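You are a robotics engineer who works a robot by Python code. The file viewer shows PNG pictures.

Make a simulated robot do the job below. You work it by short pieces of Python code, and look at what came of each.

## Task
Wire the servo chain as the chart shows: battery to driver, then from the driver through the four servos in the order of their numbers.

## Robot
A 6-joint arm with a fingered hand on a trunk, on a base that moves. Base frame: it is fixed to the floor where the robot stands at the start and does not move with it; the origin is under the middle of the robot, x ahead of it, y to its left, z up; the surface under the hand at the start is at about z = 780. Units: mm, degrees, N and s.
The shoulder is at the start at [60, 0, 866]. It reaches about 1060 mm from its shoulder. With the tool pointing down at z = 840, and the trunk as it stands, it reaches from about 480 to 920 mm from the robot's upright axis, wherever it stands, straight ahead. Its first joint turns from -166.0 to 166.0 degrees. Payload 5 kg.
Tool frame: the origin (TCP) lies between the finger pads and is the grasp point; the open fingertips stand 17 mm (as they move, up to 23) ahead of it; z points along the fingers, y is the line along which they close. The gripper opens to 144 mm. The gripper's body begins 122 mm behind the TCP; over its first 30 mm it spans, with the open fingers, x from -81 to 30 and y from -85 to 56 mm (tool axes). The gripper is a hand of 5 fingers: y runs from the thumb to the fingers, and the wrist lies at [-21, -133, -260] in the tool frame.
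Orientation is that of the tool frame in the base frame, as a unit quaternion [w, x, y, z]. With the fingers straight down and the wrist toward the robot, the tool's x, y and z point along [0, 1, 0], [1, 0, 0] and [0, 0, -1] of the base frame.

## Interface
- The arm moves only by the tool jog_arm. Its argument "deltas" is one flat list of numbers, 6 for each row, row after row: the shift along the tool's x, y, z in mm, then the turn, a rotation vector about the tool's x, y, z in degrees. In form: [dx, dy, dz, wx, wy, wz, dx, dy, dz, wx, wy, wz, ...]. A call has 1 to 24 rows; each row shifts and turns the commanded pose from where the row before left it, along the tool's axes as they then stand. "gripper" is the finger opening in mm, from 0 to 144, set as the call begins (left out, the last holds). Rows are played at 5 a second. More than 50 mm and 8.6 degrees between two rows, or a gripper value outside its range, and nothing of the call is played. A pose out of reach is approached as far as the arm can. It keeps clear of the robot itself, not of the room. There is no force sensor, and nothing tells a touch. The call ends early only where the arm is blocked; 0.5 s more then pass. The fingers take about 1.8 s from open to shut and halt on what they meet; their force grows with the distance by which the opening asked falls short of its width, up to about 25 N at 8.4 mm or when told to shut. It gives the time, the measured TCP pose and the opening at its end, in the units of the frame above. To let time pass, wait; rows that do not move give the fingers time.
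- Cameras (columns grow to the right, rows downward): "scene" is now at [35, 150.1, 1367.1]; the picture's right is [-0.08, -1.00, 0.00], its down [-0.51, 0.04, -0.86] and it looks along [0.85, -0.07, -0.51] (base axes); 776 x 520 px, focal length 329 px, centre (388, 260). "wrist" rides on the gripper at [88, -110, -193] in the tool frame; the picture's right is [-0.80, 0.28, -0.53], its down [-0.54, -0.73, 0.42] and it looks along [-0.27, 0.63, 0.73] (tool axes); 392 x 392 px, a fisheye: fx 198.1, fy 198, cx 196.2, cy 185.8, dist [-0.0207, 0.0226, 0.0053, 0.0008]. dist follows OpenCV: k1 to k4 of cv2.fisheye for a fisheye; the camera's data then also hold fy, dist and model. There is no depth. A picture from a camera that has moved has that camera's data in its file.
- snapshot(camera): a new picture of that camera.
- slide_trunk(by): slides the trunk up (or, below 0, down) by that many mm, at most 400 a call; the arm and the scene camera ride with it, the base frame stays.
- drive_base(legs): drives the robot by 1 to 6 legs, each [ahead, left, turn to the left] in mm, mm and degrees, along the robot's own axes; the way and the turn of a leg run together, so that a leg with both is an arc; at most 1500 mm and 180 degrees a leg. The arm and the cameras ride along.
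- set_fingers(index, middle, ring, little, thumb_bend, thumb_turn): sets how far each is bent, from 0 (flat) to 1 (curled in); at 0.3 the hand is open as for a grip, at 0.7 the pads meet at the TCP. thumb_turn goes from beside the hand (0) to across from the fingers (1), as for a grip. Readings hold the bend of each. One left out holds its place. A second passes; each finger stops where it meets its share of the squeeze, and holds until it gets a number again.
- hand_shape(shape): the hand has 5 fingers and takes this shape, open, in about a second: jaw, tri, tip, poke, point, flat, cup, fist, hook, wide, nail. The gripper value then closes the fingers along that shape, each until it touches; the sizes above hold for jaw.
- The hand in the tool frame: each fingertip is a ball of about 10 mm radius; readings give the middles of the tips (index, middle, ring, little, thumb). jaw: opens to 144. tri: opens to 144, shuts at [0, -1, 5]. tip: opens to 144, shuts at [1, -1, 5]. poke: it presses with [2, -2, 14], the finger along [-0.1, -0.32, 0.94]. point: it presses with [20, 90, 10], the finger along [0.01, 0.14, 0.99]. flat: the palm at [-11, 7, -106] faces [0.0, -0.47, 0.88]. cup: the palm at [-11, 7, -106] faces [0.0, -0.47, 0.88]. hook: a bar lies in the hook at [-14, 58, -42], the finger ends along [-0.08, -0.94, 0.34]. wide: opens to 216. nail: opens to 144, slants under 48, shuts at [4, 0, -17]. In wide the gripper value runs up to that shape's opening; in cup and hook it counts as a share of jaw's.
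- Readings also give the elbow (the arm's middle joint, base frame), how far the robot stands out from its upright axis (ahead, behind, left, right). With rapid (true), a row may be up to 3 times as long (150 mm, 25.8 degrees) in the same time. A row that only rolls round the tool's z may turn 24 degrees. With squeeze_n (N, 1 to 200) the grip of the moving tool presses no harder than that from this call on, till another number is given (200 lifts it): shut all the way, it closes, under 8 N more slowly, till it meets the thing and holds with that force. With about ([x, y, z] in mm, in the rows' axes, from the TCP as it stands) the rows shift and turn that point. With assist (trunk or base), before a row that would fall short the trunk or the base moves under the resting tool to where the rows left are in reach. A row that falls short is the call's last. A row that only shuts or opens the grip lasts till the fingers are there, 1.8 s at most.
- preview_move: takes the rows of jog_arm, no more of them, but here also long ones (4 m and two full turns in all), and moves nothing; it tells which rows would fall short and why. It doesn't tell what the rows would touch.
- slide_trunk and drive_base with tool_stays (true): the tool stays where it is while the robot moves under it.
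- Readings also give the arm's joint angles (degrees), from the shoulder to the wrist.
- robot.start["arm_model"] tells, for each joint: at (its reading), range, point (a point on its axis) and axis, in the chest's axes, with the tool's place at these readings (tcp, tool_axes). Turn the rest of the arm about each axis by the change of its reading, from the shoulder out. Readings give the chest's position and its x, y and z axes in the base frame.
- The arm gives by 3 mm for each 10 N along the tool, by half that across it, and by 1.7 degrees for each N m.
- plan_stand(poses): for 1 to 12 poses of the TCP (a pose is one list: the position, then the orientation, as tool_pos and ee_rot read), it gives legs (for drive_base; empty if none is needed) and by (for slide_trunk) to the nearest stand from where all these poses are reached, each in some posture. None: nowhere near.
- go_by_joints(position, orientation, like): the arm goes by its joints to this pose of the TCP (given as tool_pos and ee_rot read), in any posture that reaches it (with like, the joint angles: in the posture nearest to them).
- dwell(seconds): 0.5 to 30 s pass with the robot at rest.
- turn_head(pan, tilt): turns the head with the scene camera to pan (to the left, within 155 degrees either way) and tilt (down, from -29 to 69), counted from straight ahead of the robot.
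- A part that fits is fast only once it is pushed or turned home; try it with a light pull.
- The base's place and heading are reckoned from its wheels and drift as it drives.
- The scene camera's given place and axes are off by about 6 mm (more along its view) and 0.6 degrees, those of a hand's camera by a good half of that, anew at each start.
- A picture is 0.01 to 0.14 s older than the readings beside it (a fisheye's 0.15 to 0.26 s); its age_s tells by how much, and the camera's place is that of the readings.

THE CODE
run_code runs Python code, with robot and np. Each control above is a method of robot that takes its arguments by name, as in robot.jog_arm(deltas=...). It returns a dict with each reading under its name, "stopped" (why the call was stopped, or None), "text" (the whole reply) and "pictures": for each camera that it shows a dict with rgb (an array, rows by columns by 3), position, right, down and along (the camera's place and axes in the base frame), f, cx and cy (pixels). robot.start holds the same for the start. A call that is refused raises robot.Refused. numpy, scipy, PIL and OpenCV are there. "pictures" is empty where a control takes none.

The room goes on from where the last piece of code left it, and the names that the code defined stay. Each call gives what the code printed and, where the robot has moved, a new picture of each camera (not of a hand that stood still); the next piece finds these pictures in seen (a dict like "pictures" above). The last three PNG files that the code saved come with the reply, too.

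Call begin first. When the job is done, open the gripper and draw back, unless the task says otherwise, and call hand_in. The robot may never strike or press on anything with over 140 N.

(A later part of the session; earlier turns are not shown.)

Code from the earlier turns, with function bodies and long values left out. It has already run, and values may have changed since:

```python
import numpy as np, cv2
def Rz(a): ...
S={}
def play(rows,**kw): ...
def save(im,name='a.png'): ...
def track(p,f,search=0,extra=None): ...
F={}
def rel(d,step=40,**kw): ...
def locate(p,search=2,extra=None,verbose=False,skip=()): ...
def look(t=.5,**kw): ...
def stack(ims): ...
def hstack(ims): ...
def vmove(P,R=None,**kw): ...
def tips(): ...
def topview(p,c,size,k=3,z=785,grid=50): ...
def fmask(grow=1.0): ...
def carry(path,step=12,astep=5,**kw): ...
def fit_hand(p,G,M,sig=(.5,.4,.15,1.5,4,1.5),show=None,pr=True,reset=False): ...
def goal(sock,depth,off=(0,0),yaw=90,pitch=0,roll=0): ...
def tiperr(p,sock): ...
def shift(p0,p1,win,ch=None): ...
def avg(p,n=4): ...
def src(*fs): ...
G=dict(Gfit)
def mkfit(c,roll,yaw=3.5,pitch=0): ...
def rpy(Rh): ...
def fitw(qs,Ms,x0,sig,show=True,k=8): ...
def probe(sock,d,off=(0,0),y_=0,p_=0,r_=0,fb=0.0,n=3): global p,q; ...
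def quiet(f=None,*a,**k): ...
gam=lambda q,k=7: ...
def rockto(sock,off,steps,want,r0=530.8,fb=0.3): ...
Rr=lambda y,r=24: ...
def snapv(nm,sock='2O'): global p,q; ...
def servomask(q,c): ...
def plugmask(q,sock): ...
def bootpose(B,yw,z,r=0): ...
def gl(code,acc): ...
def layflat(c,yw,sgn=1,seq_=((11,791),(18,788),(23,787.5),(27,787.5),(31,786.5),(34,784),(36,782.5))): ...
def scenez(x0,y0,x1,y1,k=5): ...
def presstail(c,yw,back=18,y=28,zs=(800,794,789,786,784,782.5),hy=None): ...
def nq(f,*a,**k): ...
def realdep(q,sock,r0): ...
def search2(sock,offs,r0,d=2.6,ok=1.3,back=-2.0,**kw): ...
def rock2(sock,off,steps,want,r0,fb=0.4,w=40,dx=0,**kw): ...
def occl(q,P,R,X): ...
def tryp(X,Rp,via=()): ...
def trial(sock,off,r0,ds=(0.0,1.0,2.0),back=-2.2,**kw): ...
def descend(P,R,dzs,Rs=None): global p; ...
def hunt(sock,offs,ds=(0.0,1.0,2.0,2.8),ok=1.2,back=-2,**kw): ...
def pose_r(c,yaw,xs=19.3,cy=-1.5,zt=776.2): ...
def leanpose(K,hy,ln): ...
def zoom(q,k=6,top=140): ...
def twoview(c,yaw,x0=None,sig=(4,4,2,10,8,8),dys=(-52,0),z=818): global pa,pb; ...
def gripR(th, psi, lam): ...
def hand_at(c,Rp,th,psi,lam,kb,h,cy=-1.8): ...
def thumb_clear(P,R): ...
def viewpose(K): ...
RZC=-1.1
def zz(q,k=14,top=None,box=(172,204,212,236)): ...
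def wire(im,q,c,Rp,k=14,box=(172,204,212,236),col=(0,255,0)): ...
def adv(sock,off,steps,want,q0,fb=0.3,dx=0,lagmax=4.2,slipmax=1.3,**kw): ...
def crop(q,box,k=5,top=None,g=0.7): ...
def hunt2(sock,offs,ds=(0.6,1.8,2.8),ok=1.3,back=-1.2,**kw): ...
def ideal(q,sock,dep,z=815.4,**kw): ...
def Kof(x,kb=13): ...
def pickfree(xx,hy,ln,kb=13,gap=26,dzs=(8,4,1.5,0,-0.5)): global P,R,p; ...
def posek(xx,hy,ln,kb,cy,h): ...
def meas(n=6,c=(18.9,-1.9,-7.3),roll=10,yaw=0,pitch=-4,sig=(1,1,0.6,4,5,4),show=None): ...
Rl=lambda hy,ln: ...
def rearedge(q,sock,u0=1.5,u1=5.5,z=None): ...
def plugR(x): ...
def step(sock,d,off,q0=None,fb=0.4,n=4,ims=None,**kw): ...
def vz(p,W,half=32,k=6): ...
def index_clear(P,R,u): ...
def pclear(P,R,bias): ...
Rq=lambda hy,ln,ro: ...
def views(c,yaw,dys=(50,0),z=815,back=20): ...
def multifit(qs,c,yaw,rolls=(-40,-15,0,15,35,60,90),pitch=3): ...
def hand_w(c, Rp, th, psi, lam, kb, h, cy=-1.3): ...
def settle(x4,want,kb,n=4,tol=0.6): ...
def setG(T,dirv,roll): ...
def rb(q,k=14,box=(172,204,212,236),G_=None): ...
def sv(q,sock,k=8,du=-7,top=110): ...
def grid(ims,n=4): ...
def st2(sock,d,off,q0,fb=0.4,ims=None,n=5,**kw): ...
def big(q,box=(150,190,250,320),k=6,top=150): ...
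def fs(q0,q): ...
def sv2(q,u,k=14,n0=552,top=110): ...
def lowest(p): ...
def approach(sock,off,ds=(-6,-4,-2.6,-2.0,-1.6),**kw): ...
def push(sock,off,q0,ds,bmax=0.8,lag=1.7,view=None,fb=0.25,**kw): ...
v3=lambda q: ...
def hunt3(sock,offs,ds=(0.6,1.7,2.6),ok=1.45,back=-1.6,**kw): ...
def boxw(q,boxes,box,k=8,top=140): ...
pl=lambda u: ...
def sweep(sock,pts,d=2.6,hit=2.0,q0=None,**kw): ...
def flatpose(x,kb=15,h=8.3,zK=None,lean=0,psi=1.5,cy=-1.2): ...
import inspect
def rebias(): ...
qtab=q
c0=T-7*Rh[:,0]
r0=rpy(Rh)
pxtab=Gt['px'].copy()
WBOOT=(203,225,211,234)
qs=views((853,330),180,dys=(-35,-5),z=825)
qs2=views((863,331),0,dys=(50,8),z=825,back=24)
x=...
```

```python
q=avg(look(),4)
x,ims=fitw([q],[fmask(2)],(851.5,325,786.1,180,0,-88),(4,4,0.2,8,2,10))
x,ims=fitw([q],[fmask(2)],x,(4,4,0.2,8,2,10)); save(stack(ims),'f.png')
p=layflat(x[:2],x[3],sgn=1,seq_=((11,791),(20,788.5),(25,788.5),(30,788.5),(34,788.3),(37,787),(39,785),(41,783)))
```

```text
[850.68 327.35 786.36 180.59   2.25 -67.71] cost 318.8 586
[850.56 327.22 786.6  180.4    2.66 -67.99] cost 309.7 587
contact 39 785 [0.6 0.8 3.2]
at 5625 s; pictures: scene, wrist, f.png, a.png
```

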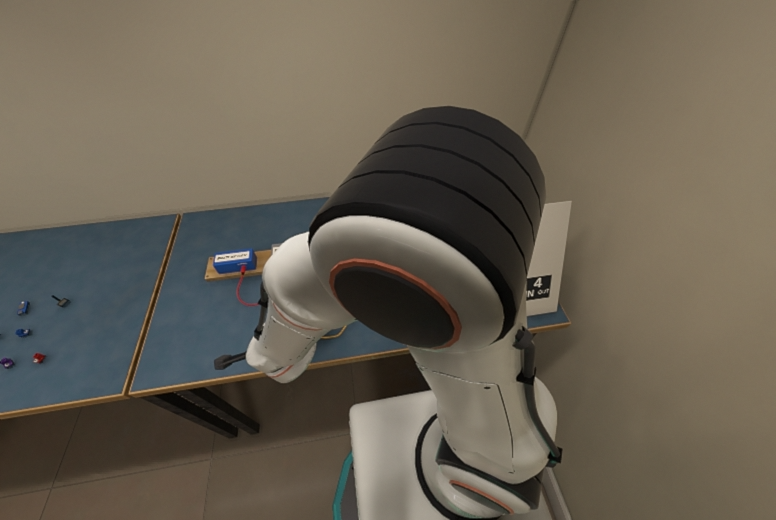

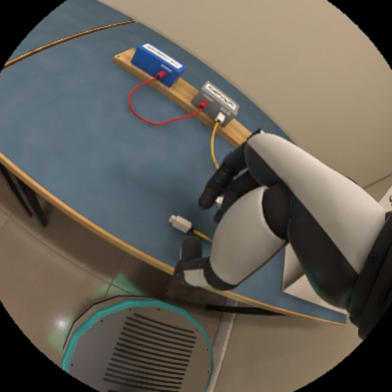

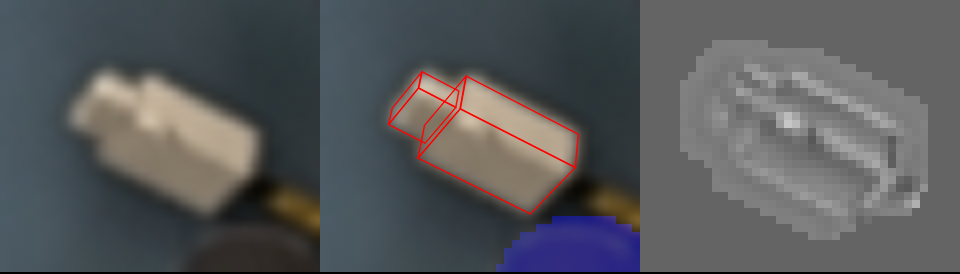

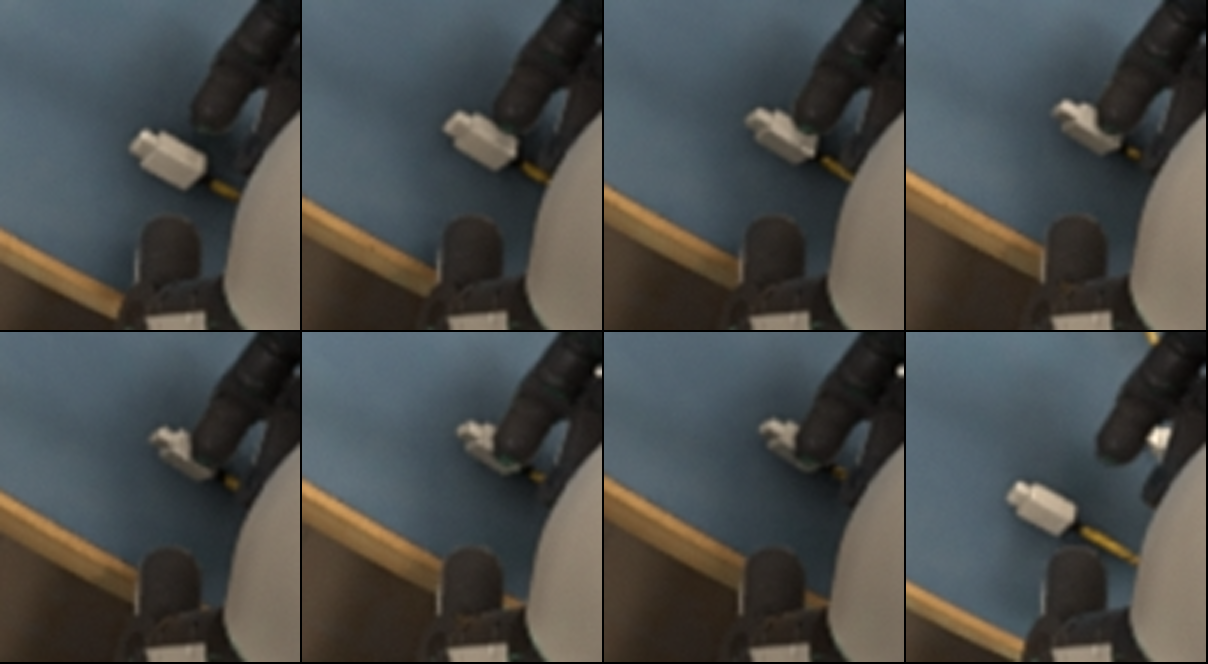

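```python
q=avg(look(),4)
x,ims=fitw([q],[fmask(2)],(850,321,786.5,180,2,-68),(5,5,0.2,8,2,10))
x,ims=fitw([q],[fmask(2)],x,(4,4,0.2,8,2,10)); save(stack(ims),'f.png')
xx=np.array([x[0],x[1],784.0,x[3],0,0])
P,R=hand_at(xx[:3],plugR(xx),0,1,0,12,8.3,-1.2)
with quiet(): vmove(P+[0,0,25],R,step=6,gripper=24,squeeze_n=200)
rebias()
ok=descend(P,R@Rz(RZC),(16,9,4,1,0))
with quiet():
    play([[0]*6],gripper=0,squeeze_n=6); rel((0,0,4),step=2); rel((0,0,22),step=5)
p=look(); print(tips()); z1=zz(avg(p,3),k=8)
if ok and S['r']['finger_gap']>1:
    path=[(np.array([900,330,815.]),Rl(150,0)),(np.array([945,345,825.]),Rl(110,0)),(np.array([985,375,825.]),Rl(70,0)),(np.array([1000,385,805.]),Rl(50,0))]
    with quiet(): ok=carry(path,step=10)
    p=rebias(); print(ok,tips()); save(hstack([z1,zz(avg(p,3),k=8)]),'a.png')
```

```text
[850.78 328.05 786.59 179.75   3.42 -65.43] cost 304.2 585
[850.76 328.01 786.66 179.67   3.58 -65.52] cost 302.9 593
16 [-1.06 -0.83  1.21] [-0.23 -0.45 -1.29] 3 23.8
9 [-0.76  0.92  0.32] [-0.27 -0.46 -1.34] 3 23.8
4 [ 0.39 -0.5  -0.12] [-0.26 -0.42 -1.29] 4 23.8
1 [-0.15  0.04  0.35] [-0.24 -0.49 -1.29] 4 23.8
0 [-0.01 -0.4  -0.33] [-0.25 -0.38 -1.28] 4 24.3
([5.7, 12.1, -15.6], [2.1, -14.6, -18.0], 5.2)
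True ([5.7, 12.1, -15.6], [2.8, -14.8, -17.4], 5.2)
at 5645 s; pictures: scene, wrist, f.png, a.png
```

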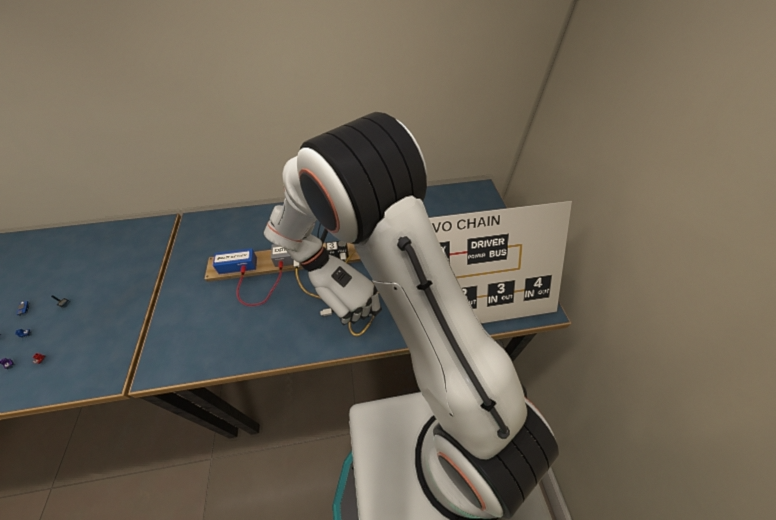

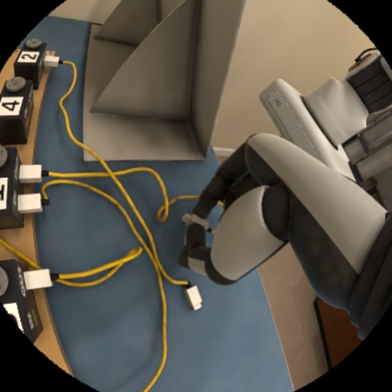

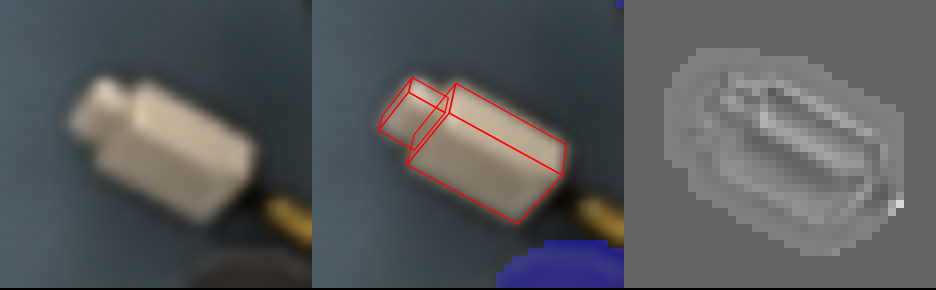

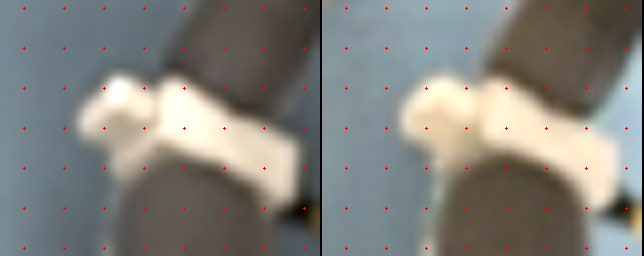

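```python
R=Rl(50,0); P=np.array([1000,388,778.5])
ok=descend(P,R,(16,8,3,0))
with quiet():
    play([[0]*6]*4,gripper=34,squeeze_n=20)
    vmove(P+[0,0,8],R,step=2); vmove(P+[0,0,35],R,step=8)
qs=views((1012,400),50,dys=(45,0),z=822)
x=multifit(qs,(1012,400),50,rolls=(-80,-40,0,30)); xB=x
```

```text
16 [-0.76 -0.56  0.13] [-0.25 -0.13 -0.96] 3 5.2
8 [ 0.2  -0.38  0.03] [-0.18 -0.17 -0.96] 3 5.2
3 [ 0.22  0.02 -0.04] [-0.3  -0.25 -0.97] 3 5.2
0 [ 0.01 -0.33  0.53] [-0.24 -0.25 -0.98] 3 5.2
-80 [1022.   398.3  785.4   38.7   -7.6  -65.4] 2113.4
-40 [1010.3  392.8  794.    34.4   -8.4  -53. ] 3071.9
0 [1013.   404.6  781.    50.5    9.4    8. ] 5335.0
30 [1011.2  385.7  791.7   18.5  -14.6   25. ] 4222.4
at 5660 s; pictures: scene, wrist, f.png
```

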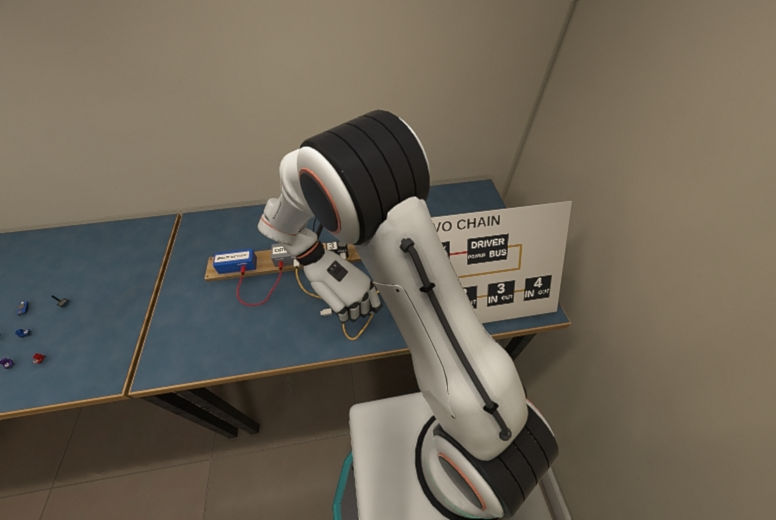

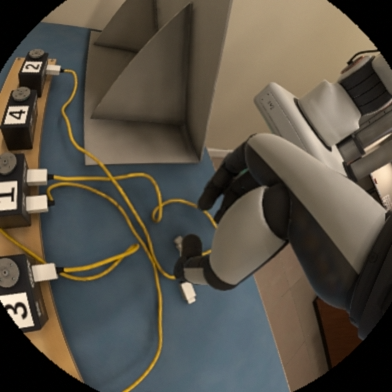

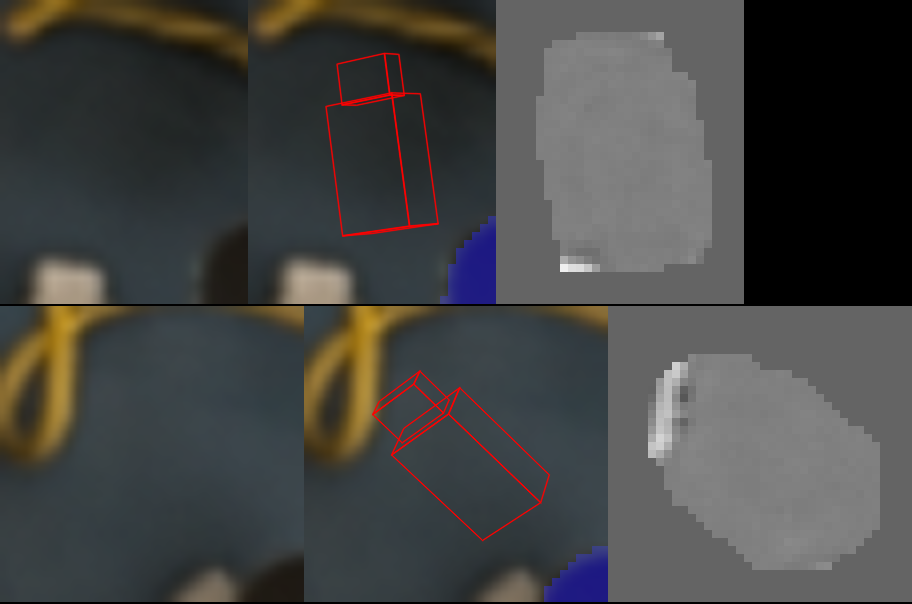

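```python
save(topview(qs[0],(990,390),(140,120),k=6,z=783,grid=20),'a.png')
```

```text
at 5660 s; pictures: a.png
```

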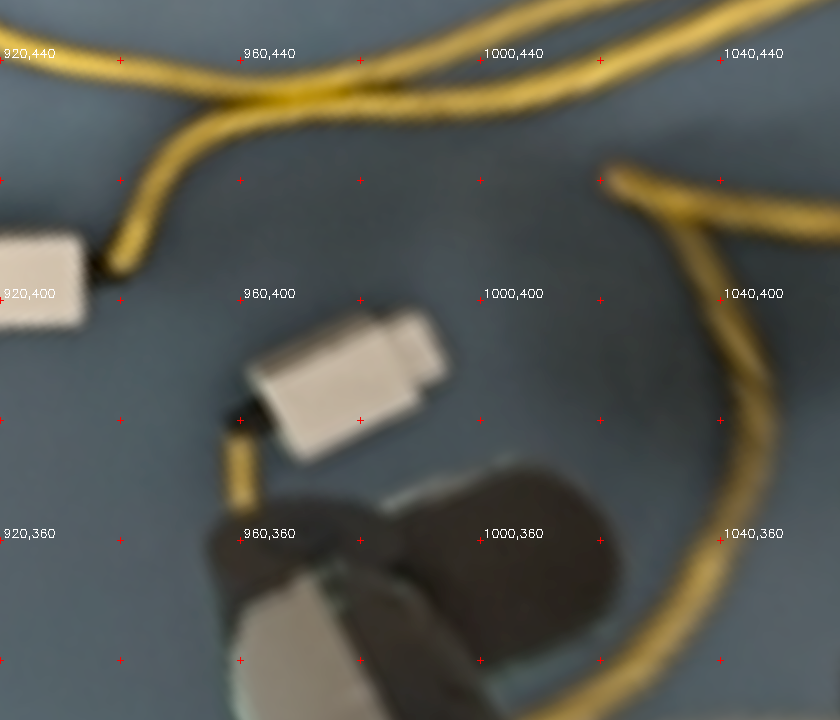

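```python
def plainpick(c,yaw,kb=15,h=8.5,dys=(45,0),xf=None,th=0):
    global qtab,pxtab,c0,r0
    with quiet(): play([[0]*6]*2,gripper=23,squeeze_n=200)
    if xf is None:
        qs=views(c,yaw,dys=dys,z=822); xf=multifit(qs,c,yaw,rolls=(-15,15))
    if abs(xf[5])>14: print('rolled',xf); return False
    x=xf.copy(); x[2]=783.1; x[4]=0; x[5]=0
    P,R=hand_at(x[:3],plugR(x),th,1,3,kb,h,-1.2)
    with quiet(): vmove(P+[0,0,26],R@Rz(RZC),step=8); rebias()
    if not descend(P,R@Rz(RZC),(18,9)): return False
    q=avg(look(),4); x,ims=fitw([q],[fmask(2)],x,(3,3,0.1,4,0.5,2)); x[2]=783.1; x[4]=0; x[5]=0
    P,R=hand_at(x[:3],plugR(x),th,1,3,kb,h,-1.2)
    if not descend(P,R@Rz(RZC),(5,2.5,1,0)): return False
    p=look(); q=avg(p,4); x2,ims=fitw([q],[fmask(2)],x,(3,3,0.1,4,0.5,2))
    K=p['Rv'].T@(Kof(x2,kb)-p['Pv']); print('K',K.round(1),rpy(p['Rv'].T@plugR(x2)).round(1))
    if np.abs(K-[3.7,-1.2,-h]).max()>1.8: save(stack(ims),'f.png'); return False
    with quiet():
        play([[0]*6],gripper=0,squeeze_n=6); play([[0]*6]*2,gripper=0,squeeze_n=10)
    p=look(); q=avg(p,6); print(tips())
    x3,ims=fitw([q],[fmask(2)],x2,(3,3,0.1,4,1,2))
    Rp=plugR(x3); T=p['Rv'].T@(x3[:3]+7*Rp[:,0]-p['Pv']); Rh=p['Rv'].T@Rp
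    print('T',T.round(2),'rpy',rpy(Rh).round(1)); G['T']=T; G['R']=Rh; qtab=q; save(stack(ims),'f.png')
    c0=T-7*Rh[:,0]; r0=rpy(Rh); Gt=mkfit(tuple(c0),r0[0],yaw=r0[1],pitch=r0[2])
    for i in range(2): fit_hand(qtab,Gt,Gt['M'],sig=(1,1,0.6,4,5,4),show=None,pr=(i==1))
    pxtab=Gt['px'].copy()
    with quiet(): rel((0,0,4),step=2); rel((0,0,14),step=4)
    q,Gf,c_,R_=meas(6,c=tuple(c0),roll=r0[0],yaw=r0[1],pitch=r0[2])
    save(hstack([zz(qtab,k=10),zz(q,k=10)]),'a.png'); return True
print(plainpick((985,390),27))
```

```text
-15 [987.7 387.4 778.6  27.4  -4.4  -1. ] 771.3
15 [987.5 387.9 779.6  29.3  -8.2  -1.3] 803.7
18 [-0.53  0.93  0.12] [-0.2  -0.2  -1.23] 0 23.0
9 [0.74 0.98 0.76] [-0.23 -0.11 -1.3 ] 0 23.0
[988.25 390.51 783.12  25.62   0.16   0.49] cost 108.1 550
5 [ 0.29 -0.14  0.75] [-0.45 -0.48 -1.1 ] 0 23.0
2.5 [-0.27 -0.05  1.19] [-0.38 -0.31 -0.98] 0 23.0
1 [-0.26  0.51  0.9 ] [-0.42 -0.27 -1.11] 0 23.0
0 [ 1.07 -1.46  0.67] [-0.43 -0.37 -1.01] 0 23.0
[988.5  388.77 783.13  25.59   0.53  -1.89] cost 166.8 594
K [ 2.9 -1.2 -8. ] [ 1.4 -1.2 -2.3]
([4.7, 13.5, -15.9], [3.0, -16.1, -17.8], 8.7)
[988.63 389.07 783.14  26.28   2.04   0.26] cost 78.5 361
T [24.88 -0.9  -8.71] rpy [-0.7 -0.4 -0.8]
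  hand [ 0.17  0.53  0.13  1.58 -0.92 -0.8 ] tip [25.04 -1.1  -9.2 ] px [181.69 215.21] [186.68 218.52] rms 5.1 con 82
  hand [ 0.58  0.99  0.35  3.46 -2.76  0.41] tip [ 25.42  -2.   -10.16] px [181.55 215.43] [186.51 218.7 ] rms 5.4 con 68
   c [18.44 -2.01 -9.73] rpy [-4.2  0.2 -3.6] gap 8.4 ([4.7, 13.5, -15.9], [3.0, -16.1, -17.8], 8.4) Pv [971.  381.1 792.4] 1
True
at 5680 s; pictures: scene, wrist, f.png, a.png
```

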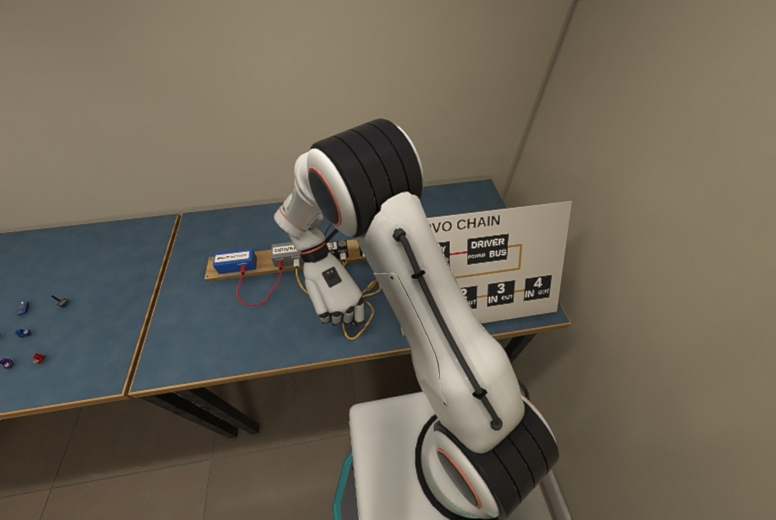

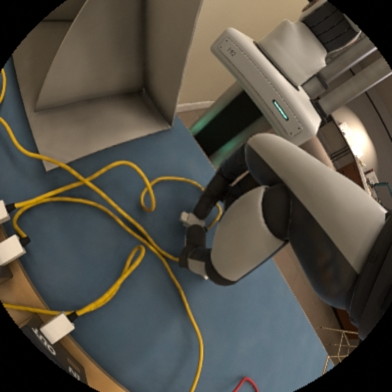

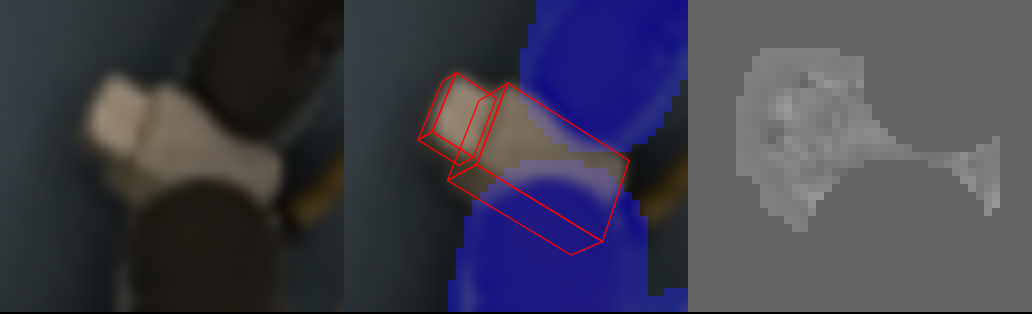

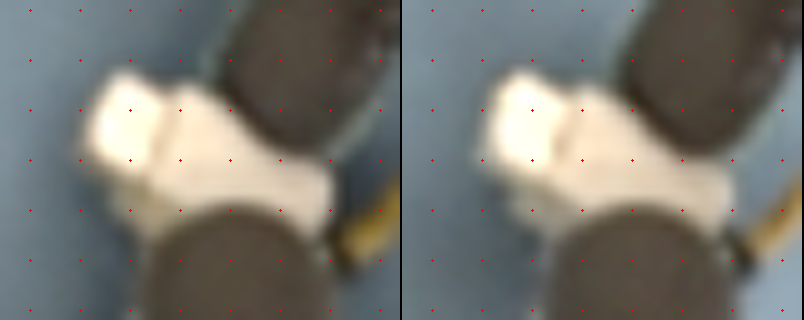

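```python
G['T']=np.array([24.95,-1.05,-8.6]); setG(G['T'],(1,0,-0.012),-1.0)
for p_,y_,r_,d in ((8,0,0,2),(12,0,0,2),(12,-4,0,2),(15,0,0,2),(15,-4,0,2),(15,-4,-2,2),(18,-4,0,2),(15,-4,0,-3)):
    P_,R_=goal('2I',d,off=(0,-0.3),yaw=90+y_,pitch=p_,roll=r_)
    print((p_,y_,r_,d),round(index_clear(P_,R_,1236),1),pclear(P_,R_,S['bias']))
P4,R4=goal('2I',-7,off=(0,-0.3),yaw=87,pitch=14); R4c=R4@Rz(RZC)
path=[(np.array([985,420,850.]),Rl(50,0)),(np.array([1005,500,872.]),Rl(80,0)),(np.array([1030,565,880.]),Rl(90,0))]
with quiet(): ok=carry(path,step=12)
rebias(); print(ok,tips())
path=[(np.array([1130,570,880.]),Rl(90,3)),(np.array([1225,562,878.]),R4c),(P4+[0,3,42],R4c)]
for P_,R_ in path: print(pclear(P_,R_,S['bias']))
if ok:
    with quiet(): ok=carry(path,step=12)
    rebias(); print(ok,tips())
    ok=descend(P4,R4c,(34,22))
    q,Gf,c_,R_=meas(8,c=tuple(c0),roll=r0[0],yaw=r0[1],pitch=r0[2])
    save(hstack([zz(qtab),zz(q,top=100)]),'a.png')
```

```text
(8, 0, 0, 2) -2.6 (np.float64(0.0), {'board': (-1, 'knuckles')})
(12, 0, 0, 2) -1.4 (np.float64(0.0), {'board': (-2, 'knuckles')})
(12, -4, 0, 2) -1.2 (np.float64(0.0), {'board': (-1, 'knuckles')})
(15, 0, 0, 2) -0.6 (np.float64(0.0), {'board': (-2, 'knuckles')})
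(15, -4, 0, 2) -0.4 (np.float64(0.0), {'board': (-2, 'knuckles')})
(15, -4, -2, 2) 0.4 (np.float64(0.0), {'board': (-1, 'knuckles')})
(18, -4, 0, 2) 0.4 (np.float64(0.0), {'board': (-2, 'knuckles')})
(15, -4, 0, -3) 0.9 (np.float64(0.0), {'board': (1, 'knuckles')})
True ([4.7, 13.5, -15.9], [3.0, -16.1, -17.8], 8.4)
(np.float64(0.0), {})
(np.float64(0.0), {})
(np.float64(0.0), {})
True ([4.7, 13.5, -15.9], [3.0, -16.1, -17.8], 8.3)
34 [ 0.57 -0.68  0.4 ] [-0.29 -0.59 -1.16] 3 8.3
22 [ 0.42 -0.4  -0.21] [-0.25 -0.6  -1.14] 3 8.3
  hand [ 0.86  1.45  0.95 -0.28 -5.4   1.68] tip [ 25.61  -2.97 -11.8 ] px [181.83 215.61] [186.71 218.86] rms 9.1 con 55
   c [ 18.65  -2.82 -11.04] rpy [-0.3  1.3 -6.2] gap 8.3 ([4.7, 13.5, -15.9], [3.0, -16.1, -17.8], 8.3) Pv [1235.9  534.5  837.4] 3
at 5695 s; pictures: scene, wrist, a.png
```

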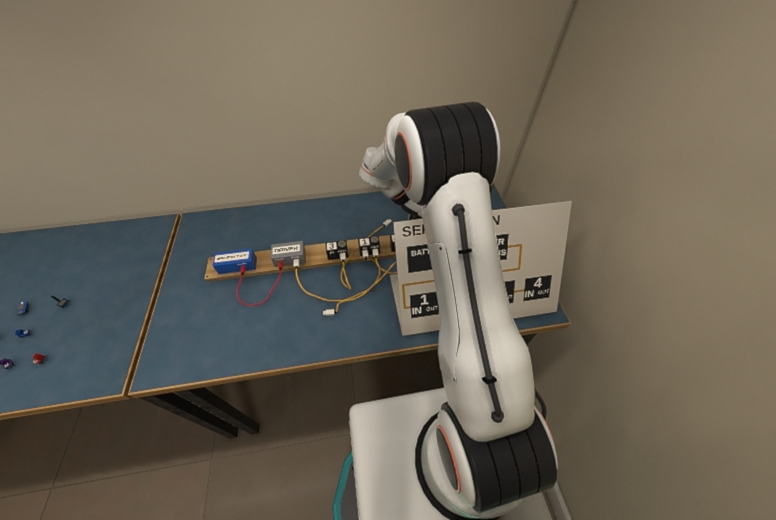

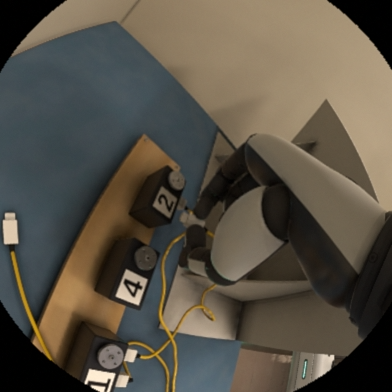

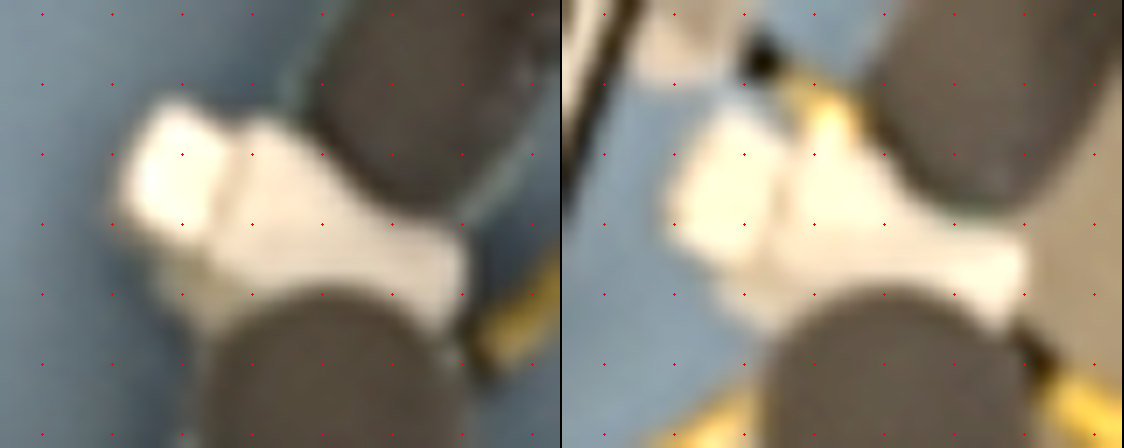

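```python
setG((24.9,-1.35,-8.5),(1,-0.01,-0.008),-1.0)
kw=dict(p_=15,y_=-3); off=(0,-0.4); S['off']=off; S['kw']=kw
P4,R4=goal('2I',-6,off=off,yaw=87,pitch=15); R4c=R4@Rz(RZC)
ok=descend(P4,R4c,(14,8,4,1.5,0))
seq=[]; ref=avg(look(),4)
if ok:
    q0=approach('2I',off,ds=(-5,-3.5,-2.6,-2.0,-1.6),**kw)
    real,q=push('2I',off,q0,(-0.5,0.4,1.3,2.1,2.8),bmax=0.6,lag=1.3,**kw)
```

```text
14 [0.22 0.35 1.39] [-0.08 -0.36 -1.12] 2 8.3
8 [ 0.25 -0.36  0.7 ] [-0.02 -0.37 -1.15] 2 8.3
4 [-0.05  0.57  0.04] [-0.11 -0.36 -1.16] 2 8.3
1.5 [-0.07  0.01  0.17] [-0.05 -0.42 -1.16] 2 8.3
0 [-0.18 -0.3  -0.52] [-0.1  -0.43 -1.09] 2 8.3
at [ 0.1  -1.76 -0.24]
-0.5 [-0.1 -0.7 -0.3] boot [0.08 0.19] th [0.3 0.1] real -0.9 ([4.7, 12.9, -16.1], [3.0, -16.1, -17.8], 8.3)
0.4 [ 0.1 -0.4 -0.5] boot [0.04 0.16] th [0.4 0.1] real -0.5 ([4.7, 12.9, -16.1], [3.0, -16.1, -17.8], 8.3)
1.3 [ 0.3  0.4 -0.6] boot [0.12 0.17] th [0.9 0.3] real 0.2 ([4.7, 12.9, -16.1], [3.0, -16.1, -17.8], 8.3)
2.1 [ 0.5  1.  -0.6] boot [0.17 0.21] th [0.9 0.3] real 0.7 ([4.7, 12.9, -16.1], [2.2, -16.5, -18.4], 8.3)
2.8 [ 0.3  1.  -0.6] boot [0.3  0.31] th [1.  0.4] real 0.6 ([4.7, 12.9, -16.1], [2.5, -16.1, -17.8], 8.3)
at 5712 s; pictures: scene, wrist, a.png, b.png
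```

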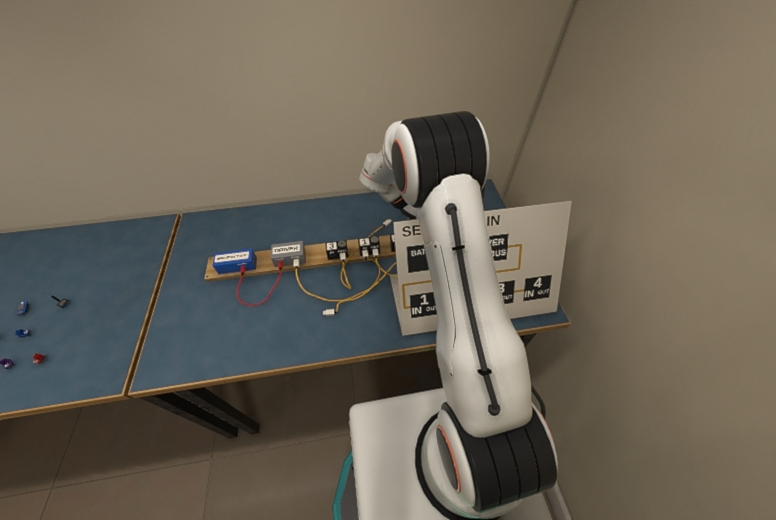

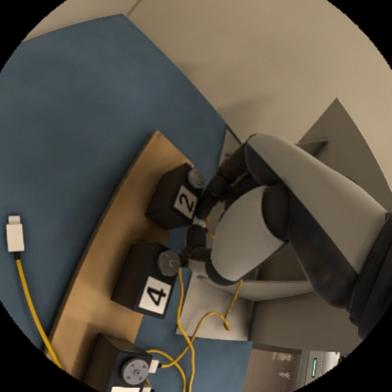

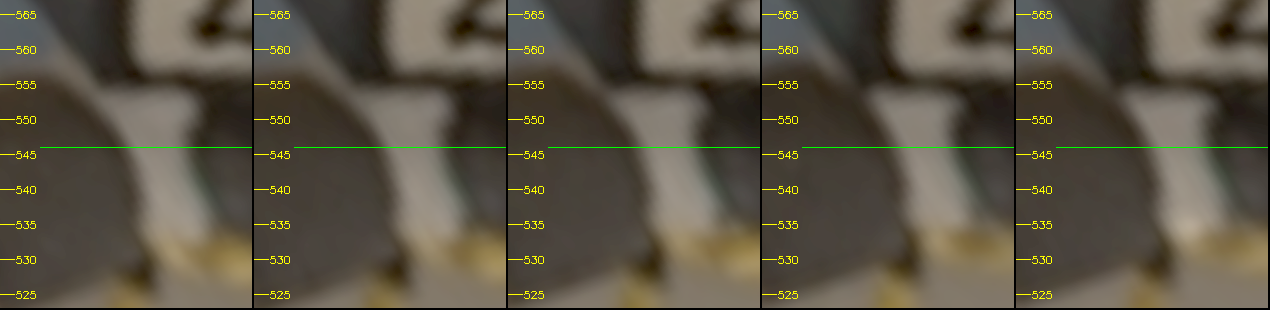

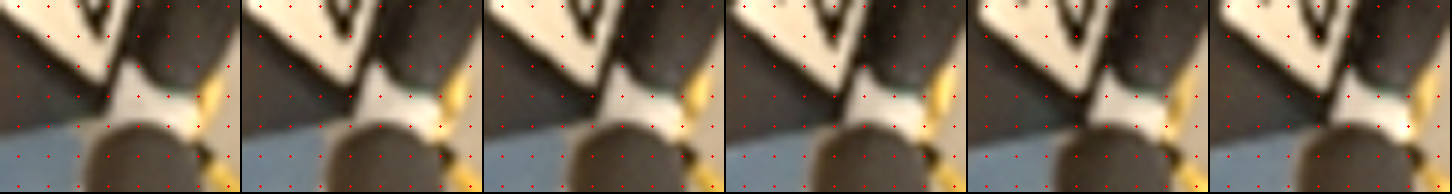

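```python
def wig(sock,q0,items,kw,fb=0.0,stop=None,bmax=1.0):
    ims=[]
    for it in items:
        d,ou,oz=it[:3]; k2=dict(kw)
        if len(it)>3: k2.update(it[3])
        with quiet(): e=probe(sock,d,off=(ou,oz),fb=fb,n=1,**k2)
        q=avg(seq[-1],5); b_=shift(q0,q,WBOOT); real=e[1]-1.15*(b_@[0.88,0.47])
        print(it,e.round(1),'b',b_.round(2),'real %.1f'%real,tips()); ims.append(zz(q,k=6,top=110))
        S['last']=(d,ou,oz,k2)
        if stop and real>stop: break
        if np.hypot(*b_)>bmax: break
    save(grid([zz(q0,k=6,top=110)]+ims,6),'b.png'); return real,q
real,q=wig('2I',q0,[(2.8,0,0.2),(2.8,0,0.2,dict(r_=-2)),(2.8,0,0.7,dict(r_=1.5)),(2.8,-0.5,0.7),(2.8,0.5,0.7,dict(r_=-1.5))],kw,stop=1.9)
```

```text
(2.8, 0, 0.2) [ 0.2  1.  -0.6] b [0.26 0.33] real 0.6 ([4.7, 12.9, -16.1], [2.5, -16.1, -17.8], 8.3)
(2.8, 0, 0.2, {'r_': -2}) [ 0.4  1.4 -1.3] b [0.54 0.39] real 0.6 ([4.1, 13.8, -16.5], [1.0, -15.8, -17.7], 8.3)
(2.8, 0, 0.7, {'r_': 1.5}) [ 0.5  2.  -0.3] b [0.32 0.18] real 1.5 ([3.9, 12.7, -16.4], [1.0, -15.8, -17.7], 8.4)
(2.8, -0.5, 0.7) [ 0.2  1.4 -1.5] b [0.23 0.26] real 1.0 ([3.8, 13.6, -16.4], [1.0, -15.8, -17.7], 8.3)
(2.8, 0.5, 0.7, {'r_': -1.5}) [ 0.7  1.2 -1.8] b [0.38 0.35] real 0.6 ([4.1, 13.0, -16.1], [1.0, -15.8, -17.7], 8.3)
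at 5718 s; pictures: scene, wrist, b.png
```

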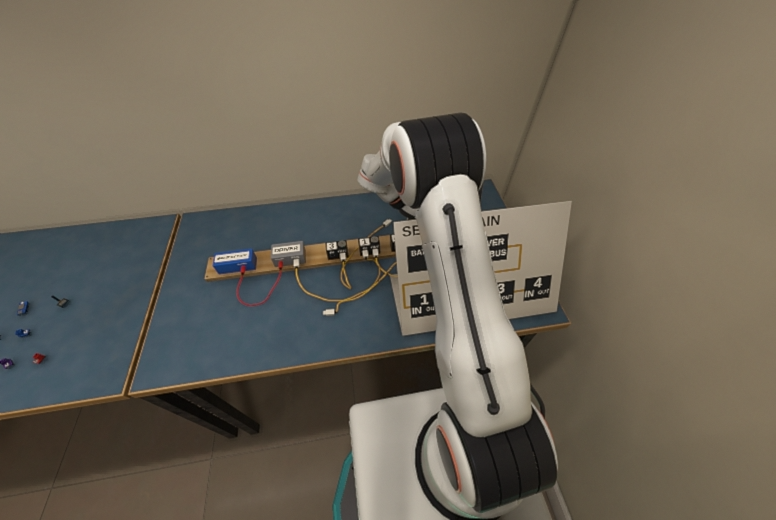

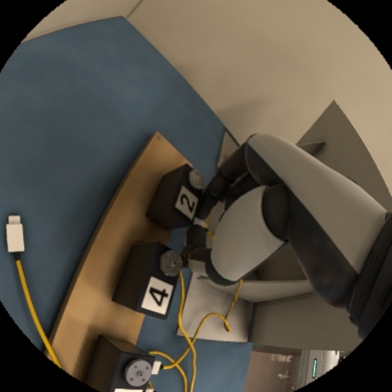

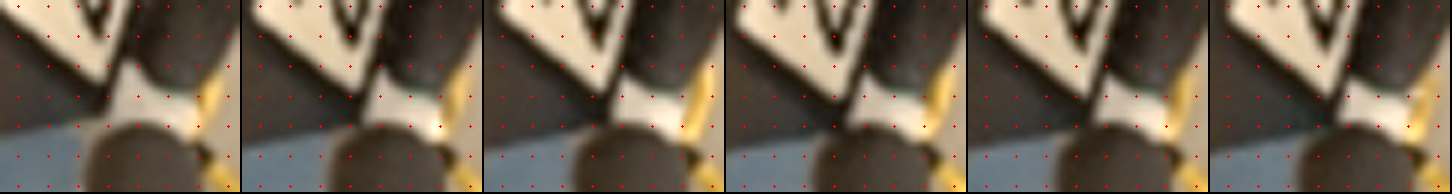

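```python
print([k for k in seq[-1].keys()])
src(look); 
for p in seq[-11:]:
    print(p['nf'],p['Pv'].round(2),[ (k,np.round(p[k],2)) for k in p if k in ('P','Pk','res','rms')], tiperr(p,'2I').round(2))
q=avg(look(),6)
save(hstack([cv2.resize(q['rgb'][150:290,120:260],None,fx=6,fy=6,interpolation=cv2.INTER_CUBIC)]),'a.png')
```

```text
['position', 'right', 'down', 'along', 'f', 'cx', 'cy', 'fy', 'dist', 'model', 'age_s', 'rgb', 'P', 'R', 'Rv', 'Pv', 'nf']
def look (t=0.5, **kw) :
    return locate(*(rest('wrist',t)),**kw)
2 [1235.96  539.94  814.37] [('P', array([1237.43,  538.48,  813.  ]))] [ 0.1  -1.76 -0.24]
2 [1235.79  540.96  814.3 ] [('P', array([1235.54,  538.84,  814.5 ]))] [-0.06 -0.73 -0.33]
2 [1236.    541.3   814.16] [('P', array([1235.71,  539.16,  814.3 ]))] [ 0.13 -0.4  -0.46]
2 [1236.11  542.11  814.  ] [('P', array([1236.63,  540.21,  814.6 ]))] [ 0.32  0.41 -0.62]
2 [1236.33  542.73  814.  ] [('P', array([1236.75,  540.84,  814.6 ]))] [ 0.54  1.03 -0.61]
2 [1236.09  542.75  814.09] [('P', array([1237.59,  541.17,  813.8 ]))] [ 0.28  1.05 -0.58]
2 [1236.03  542.74  814.1 ] [('P', array([1237.59,  541.17,  813.8 ]))] [ 0.23  1.05 -0.57]
1 [1236.37  543.09  813.45] [('P', array([1236.57,  542.89,  813.  ]))] [ 0.37  1.39 -1.26]
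2 [1236.05  543.66  814.3 ] [('P', array([1236.22,  542.93,  813.2 ]))] [ 0.45  1.96 -0.34]
1 [1235.97  543.06  813.23] [('P', array([1236.13,  542.88,  813.1 ]))] [ 0.17  1.37 -1.47]
1 [1236.62  542.86  813.03] [('P', array([1236.79,  543.12,  813.1 ]))] [ 0.66  1.17 -1.76]
at 5719 s; pictures: scene, wrist, a.png
```

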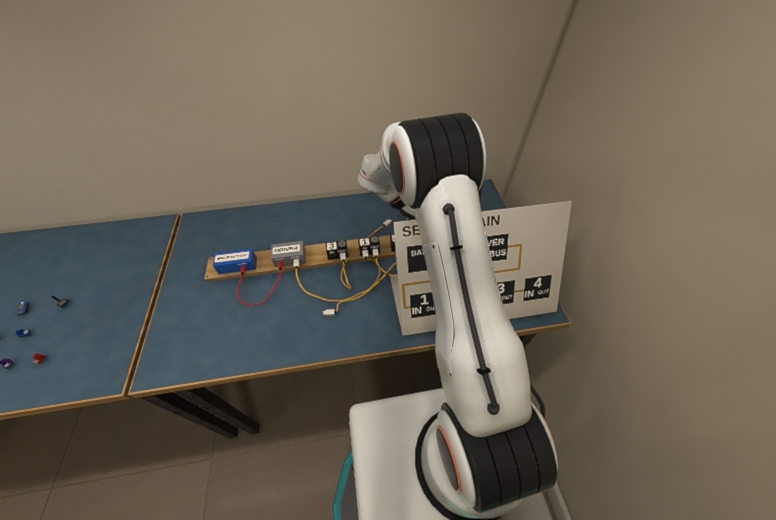

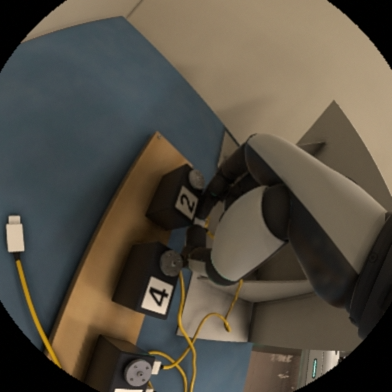

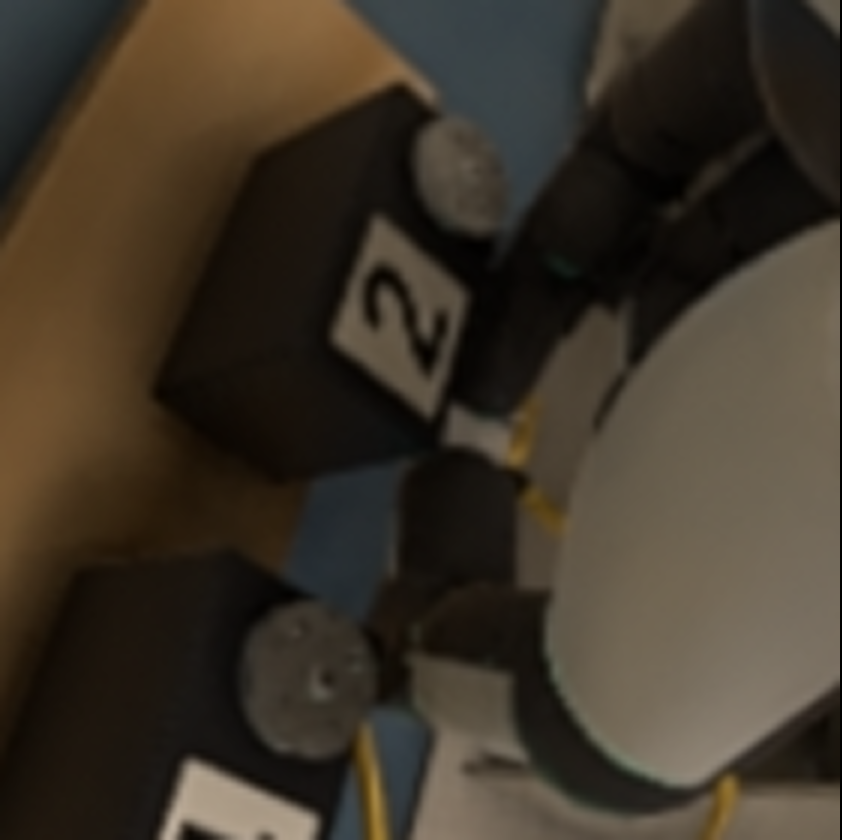

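```python
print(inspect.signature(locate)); src(locate)
```

```text
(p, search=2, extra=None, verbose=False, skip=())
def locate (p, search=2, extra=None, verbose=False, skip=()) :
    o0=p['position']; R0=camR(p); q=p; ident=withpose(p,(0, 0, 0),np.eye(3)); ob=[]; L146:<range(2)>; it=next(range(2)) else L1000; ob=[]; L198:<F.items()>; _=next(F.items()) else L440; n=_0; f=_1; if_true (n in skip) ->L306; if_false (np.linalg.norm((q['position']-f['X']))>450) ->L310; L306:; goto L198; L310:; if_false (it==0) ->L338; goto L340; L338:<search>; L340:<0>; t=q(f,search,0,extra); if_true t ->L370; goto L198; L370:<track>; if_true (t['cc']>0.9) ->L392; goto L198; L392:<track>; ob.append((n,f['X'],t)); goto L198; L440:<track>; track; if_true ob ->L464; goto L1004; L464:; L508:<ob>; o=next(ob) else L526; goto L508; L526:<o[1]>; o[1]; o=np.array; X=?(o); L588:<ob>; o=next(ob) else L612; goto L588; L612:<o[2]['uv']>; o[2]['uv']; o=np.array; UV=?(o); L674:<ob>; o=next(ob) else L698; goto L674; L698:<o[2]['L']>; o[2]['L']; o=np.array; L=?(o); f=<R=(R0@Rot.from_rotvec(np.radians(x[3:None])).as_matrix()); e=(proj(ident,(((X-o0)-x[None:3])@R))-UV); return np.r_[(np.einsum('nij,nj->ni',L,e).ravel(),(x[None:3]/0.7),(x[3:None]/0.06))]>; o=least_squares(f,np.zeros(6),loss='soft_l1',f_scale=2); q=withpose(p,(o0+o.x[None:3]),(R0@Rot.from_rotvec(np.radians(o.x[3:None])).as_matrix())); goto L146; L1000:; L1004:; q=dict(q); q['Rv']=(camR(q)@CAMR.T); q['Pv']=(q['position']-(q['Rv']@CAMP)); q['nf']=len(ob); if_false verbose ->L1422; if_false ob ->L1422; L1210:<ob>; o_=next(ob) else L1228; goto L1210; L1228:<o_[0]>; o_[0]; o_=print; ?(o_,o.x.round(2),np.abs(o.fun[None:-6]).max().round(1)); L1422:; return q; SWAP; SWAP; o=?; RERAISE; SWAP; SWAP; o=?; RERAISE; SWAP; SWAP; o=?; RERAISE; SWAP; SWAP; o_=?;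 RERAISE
at 5719 s; pictures: none, as the robot has not moved
```

```python
p=seq[-1]
for n_,f_ in F.items():
    if np.linalg.norm(p['position']-f_['X'])<450:
        t=track(p,f_,2,None)
        if t: print(n_,round(t['cc'],3))
LOC0=locate.__code__
locate.__code__=LOC0.replace(co_consts=tuple(0.85 if (isinstance(c,float) and c==0.9) else c for c in LOC0.co_consts))
p=look(); print(p['nf'],tiperr(p,'2I').round(2))
real,q=wig('2I',q0,[(3.0,0,0.1,dict(p_=13.5,r_=0)),(3.2,0,0.0,dict(p_=12,r_=-1.5)),(3.2,0,0.0,dict(p_=12,r_=1.0)),(3.4,0,-0.1,dict(p_=10.5,r_=-1.5,y_=-2))],kw,stop=2.6)
print([p['nf'] for p in seq[-4:]])
```

```text
t4 0.973
1 [ 0.73  1.13 -1.79]
(3.0, 0, 0.1, {'p_': 13.5, 'r_': 0}) [ 0.3  2.5 -0.3] b [0.31 0.31] real 2.0 ([4.1, 13.0, -16.1], [3.4, -16.0, -18.4], 8.3)
(3.2, 0, 0.0, {'p_': 12, 'r_': -1.5}) [ 0.2  2.3 -0.5] b [0.1  0.31] real 2.1 ([3.4, 13.2, -15.8], [3.4, -16.0, -18.4], 8.6)
(3.2, 0, 0.0, {'p_': 12, 'r_': 1.0}) [-0.1  2.2 -0.4] b [0.13 0.6 ] real 1.7 ([5.6, 12.2, -15.4], [2.6, -17.4, -17.7], 9.1)
(3.4, 0, -0.1, {'p_': 10.5, 'r_': -1.5, 'y_': -2}) [-0.3  2.  -0.9] b [-0.14  0.69] real 1.7 ([5.3, 13.5, -15.8], [4.0, -16.1, -17.7], 9.2)
[2, 2, 2, 2]
at 5724 s; pictures: scene, wrist, b.png
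```

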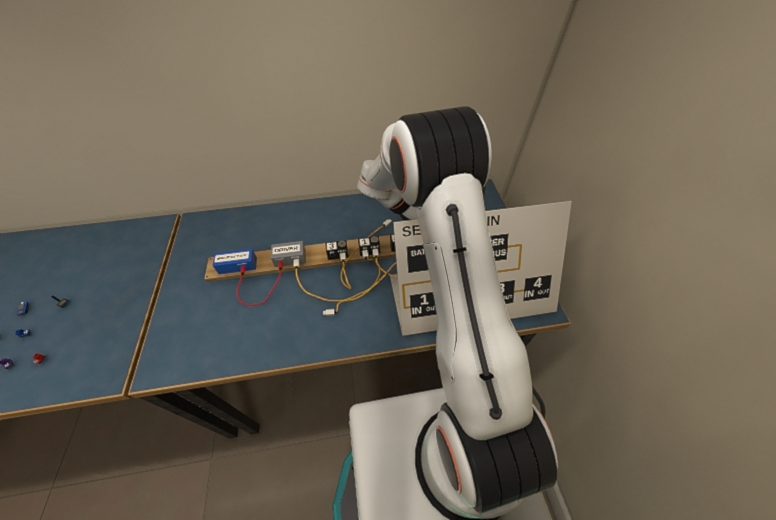

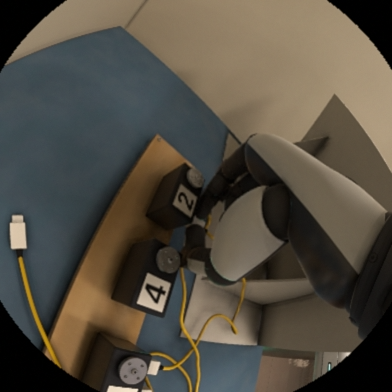

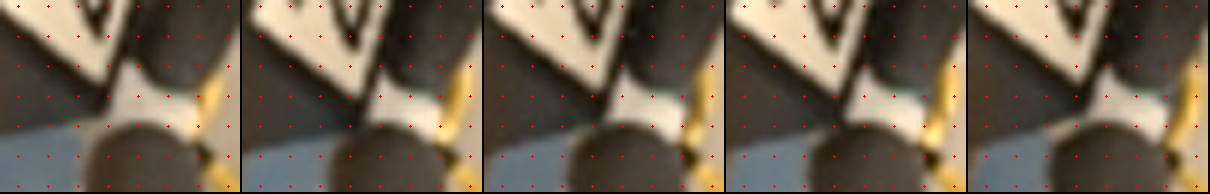

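```python
kw=dict(p_=10.5,y_=-2)
real,q=wig('2I',q0,[(4.1,0,0.0,dict(r_=-2)),(4.7,0,0.0,dict(r_=-3)),(5.0,0,0.0,dict(r_=-4.5,p_=9))],kw,stop=3.3,bmax=1.3)
print([p['nf'] for p in seq[-3:]], [round(index_clear(p['Pv'],p['Rv'],1236),1) for p in seq[-7:]])
save(cv2.resize(q['rgb'][170:260,150:240],None,fx=8,fy=8,interpolation=cv2.INTER_CUBIC),'a.png')
```

```text
(4.1, 0, 0.0, {'r_': -2}) [ 0.1  2.2 -0.9] b [-0.21  0.74] real 2.1 ([5.3, 13.5, -15.8], [3.3, -17.5, -17.6], 9.2)
(4.7, 0, 0.0, {'r_': -3}) [-0.2  2.6 -1. ] b [-0.09  0.84] real 2.2 ([5.3, 13.5, -15.8], [2.9, -16.2, -18.0], 9.2)
(5.0, 0, 0.0, {'r_': -4.5, 'p_': 9}) [-0.   2.9 -1. ] b [0.39 0.72] real 2.1 ([4.0, 13.9, -16.3], [2.9, -16.2, -18.0], 9.0)
[2, 2, 2] [np.float64(-0.4), np.float64(-0.4), np.float64(-1.1), np.float64(-1.0), np.float64(-0.9), np.float64(-0.6), np.float64(-0.6)]
at 5727 s; pictures: scene, wrist, b.png, a.png
```

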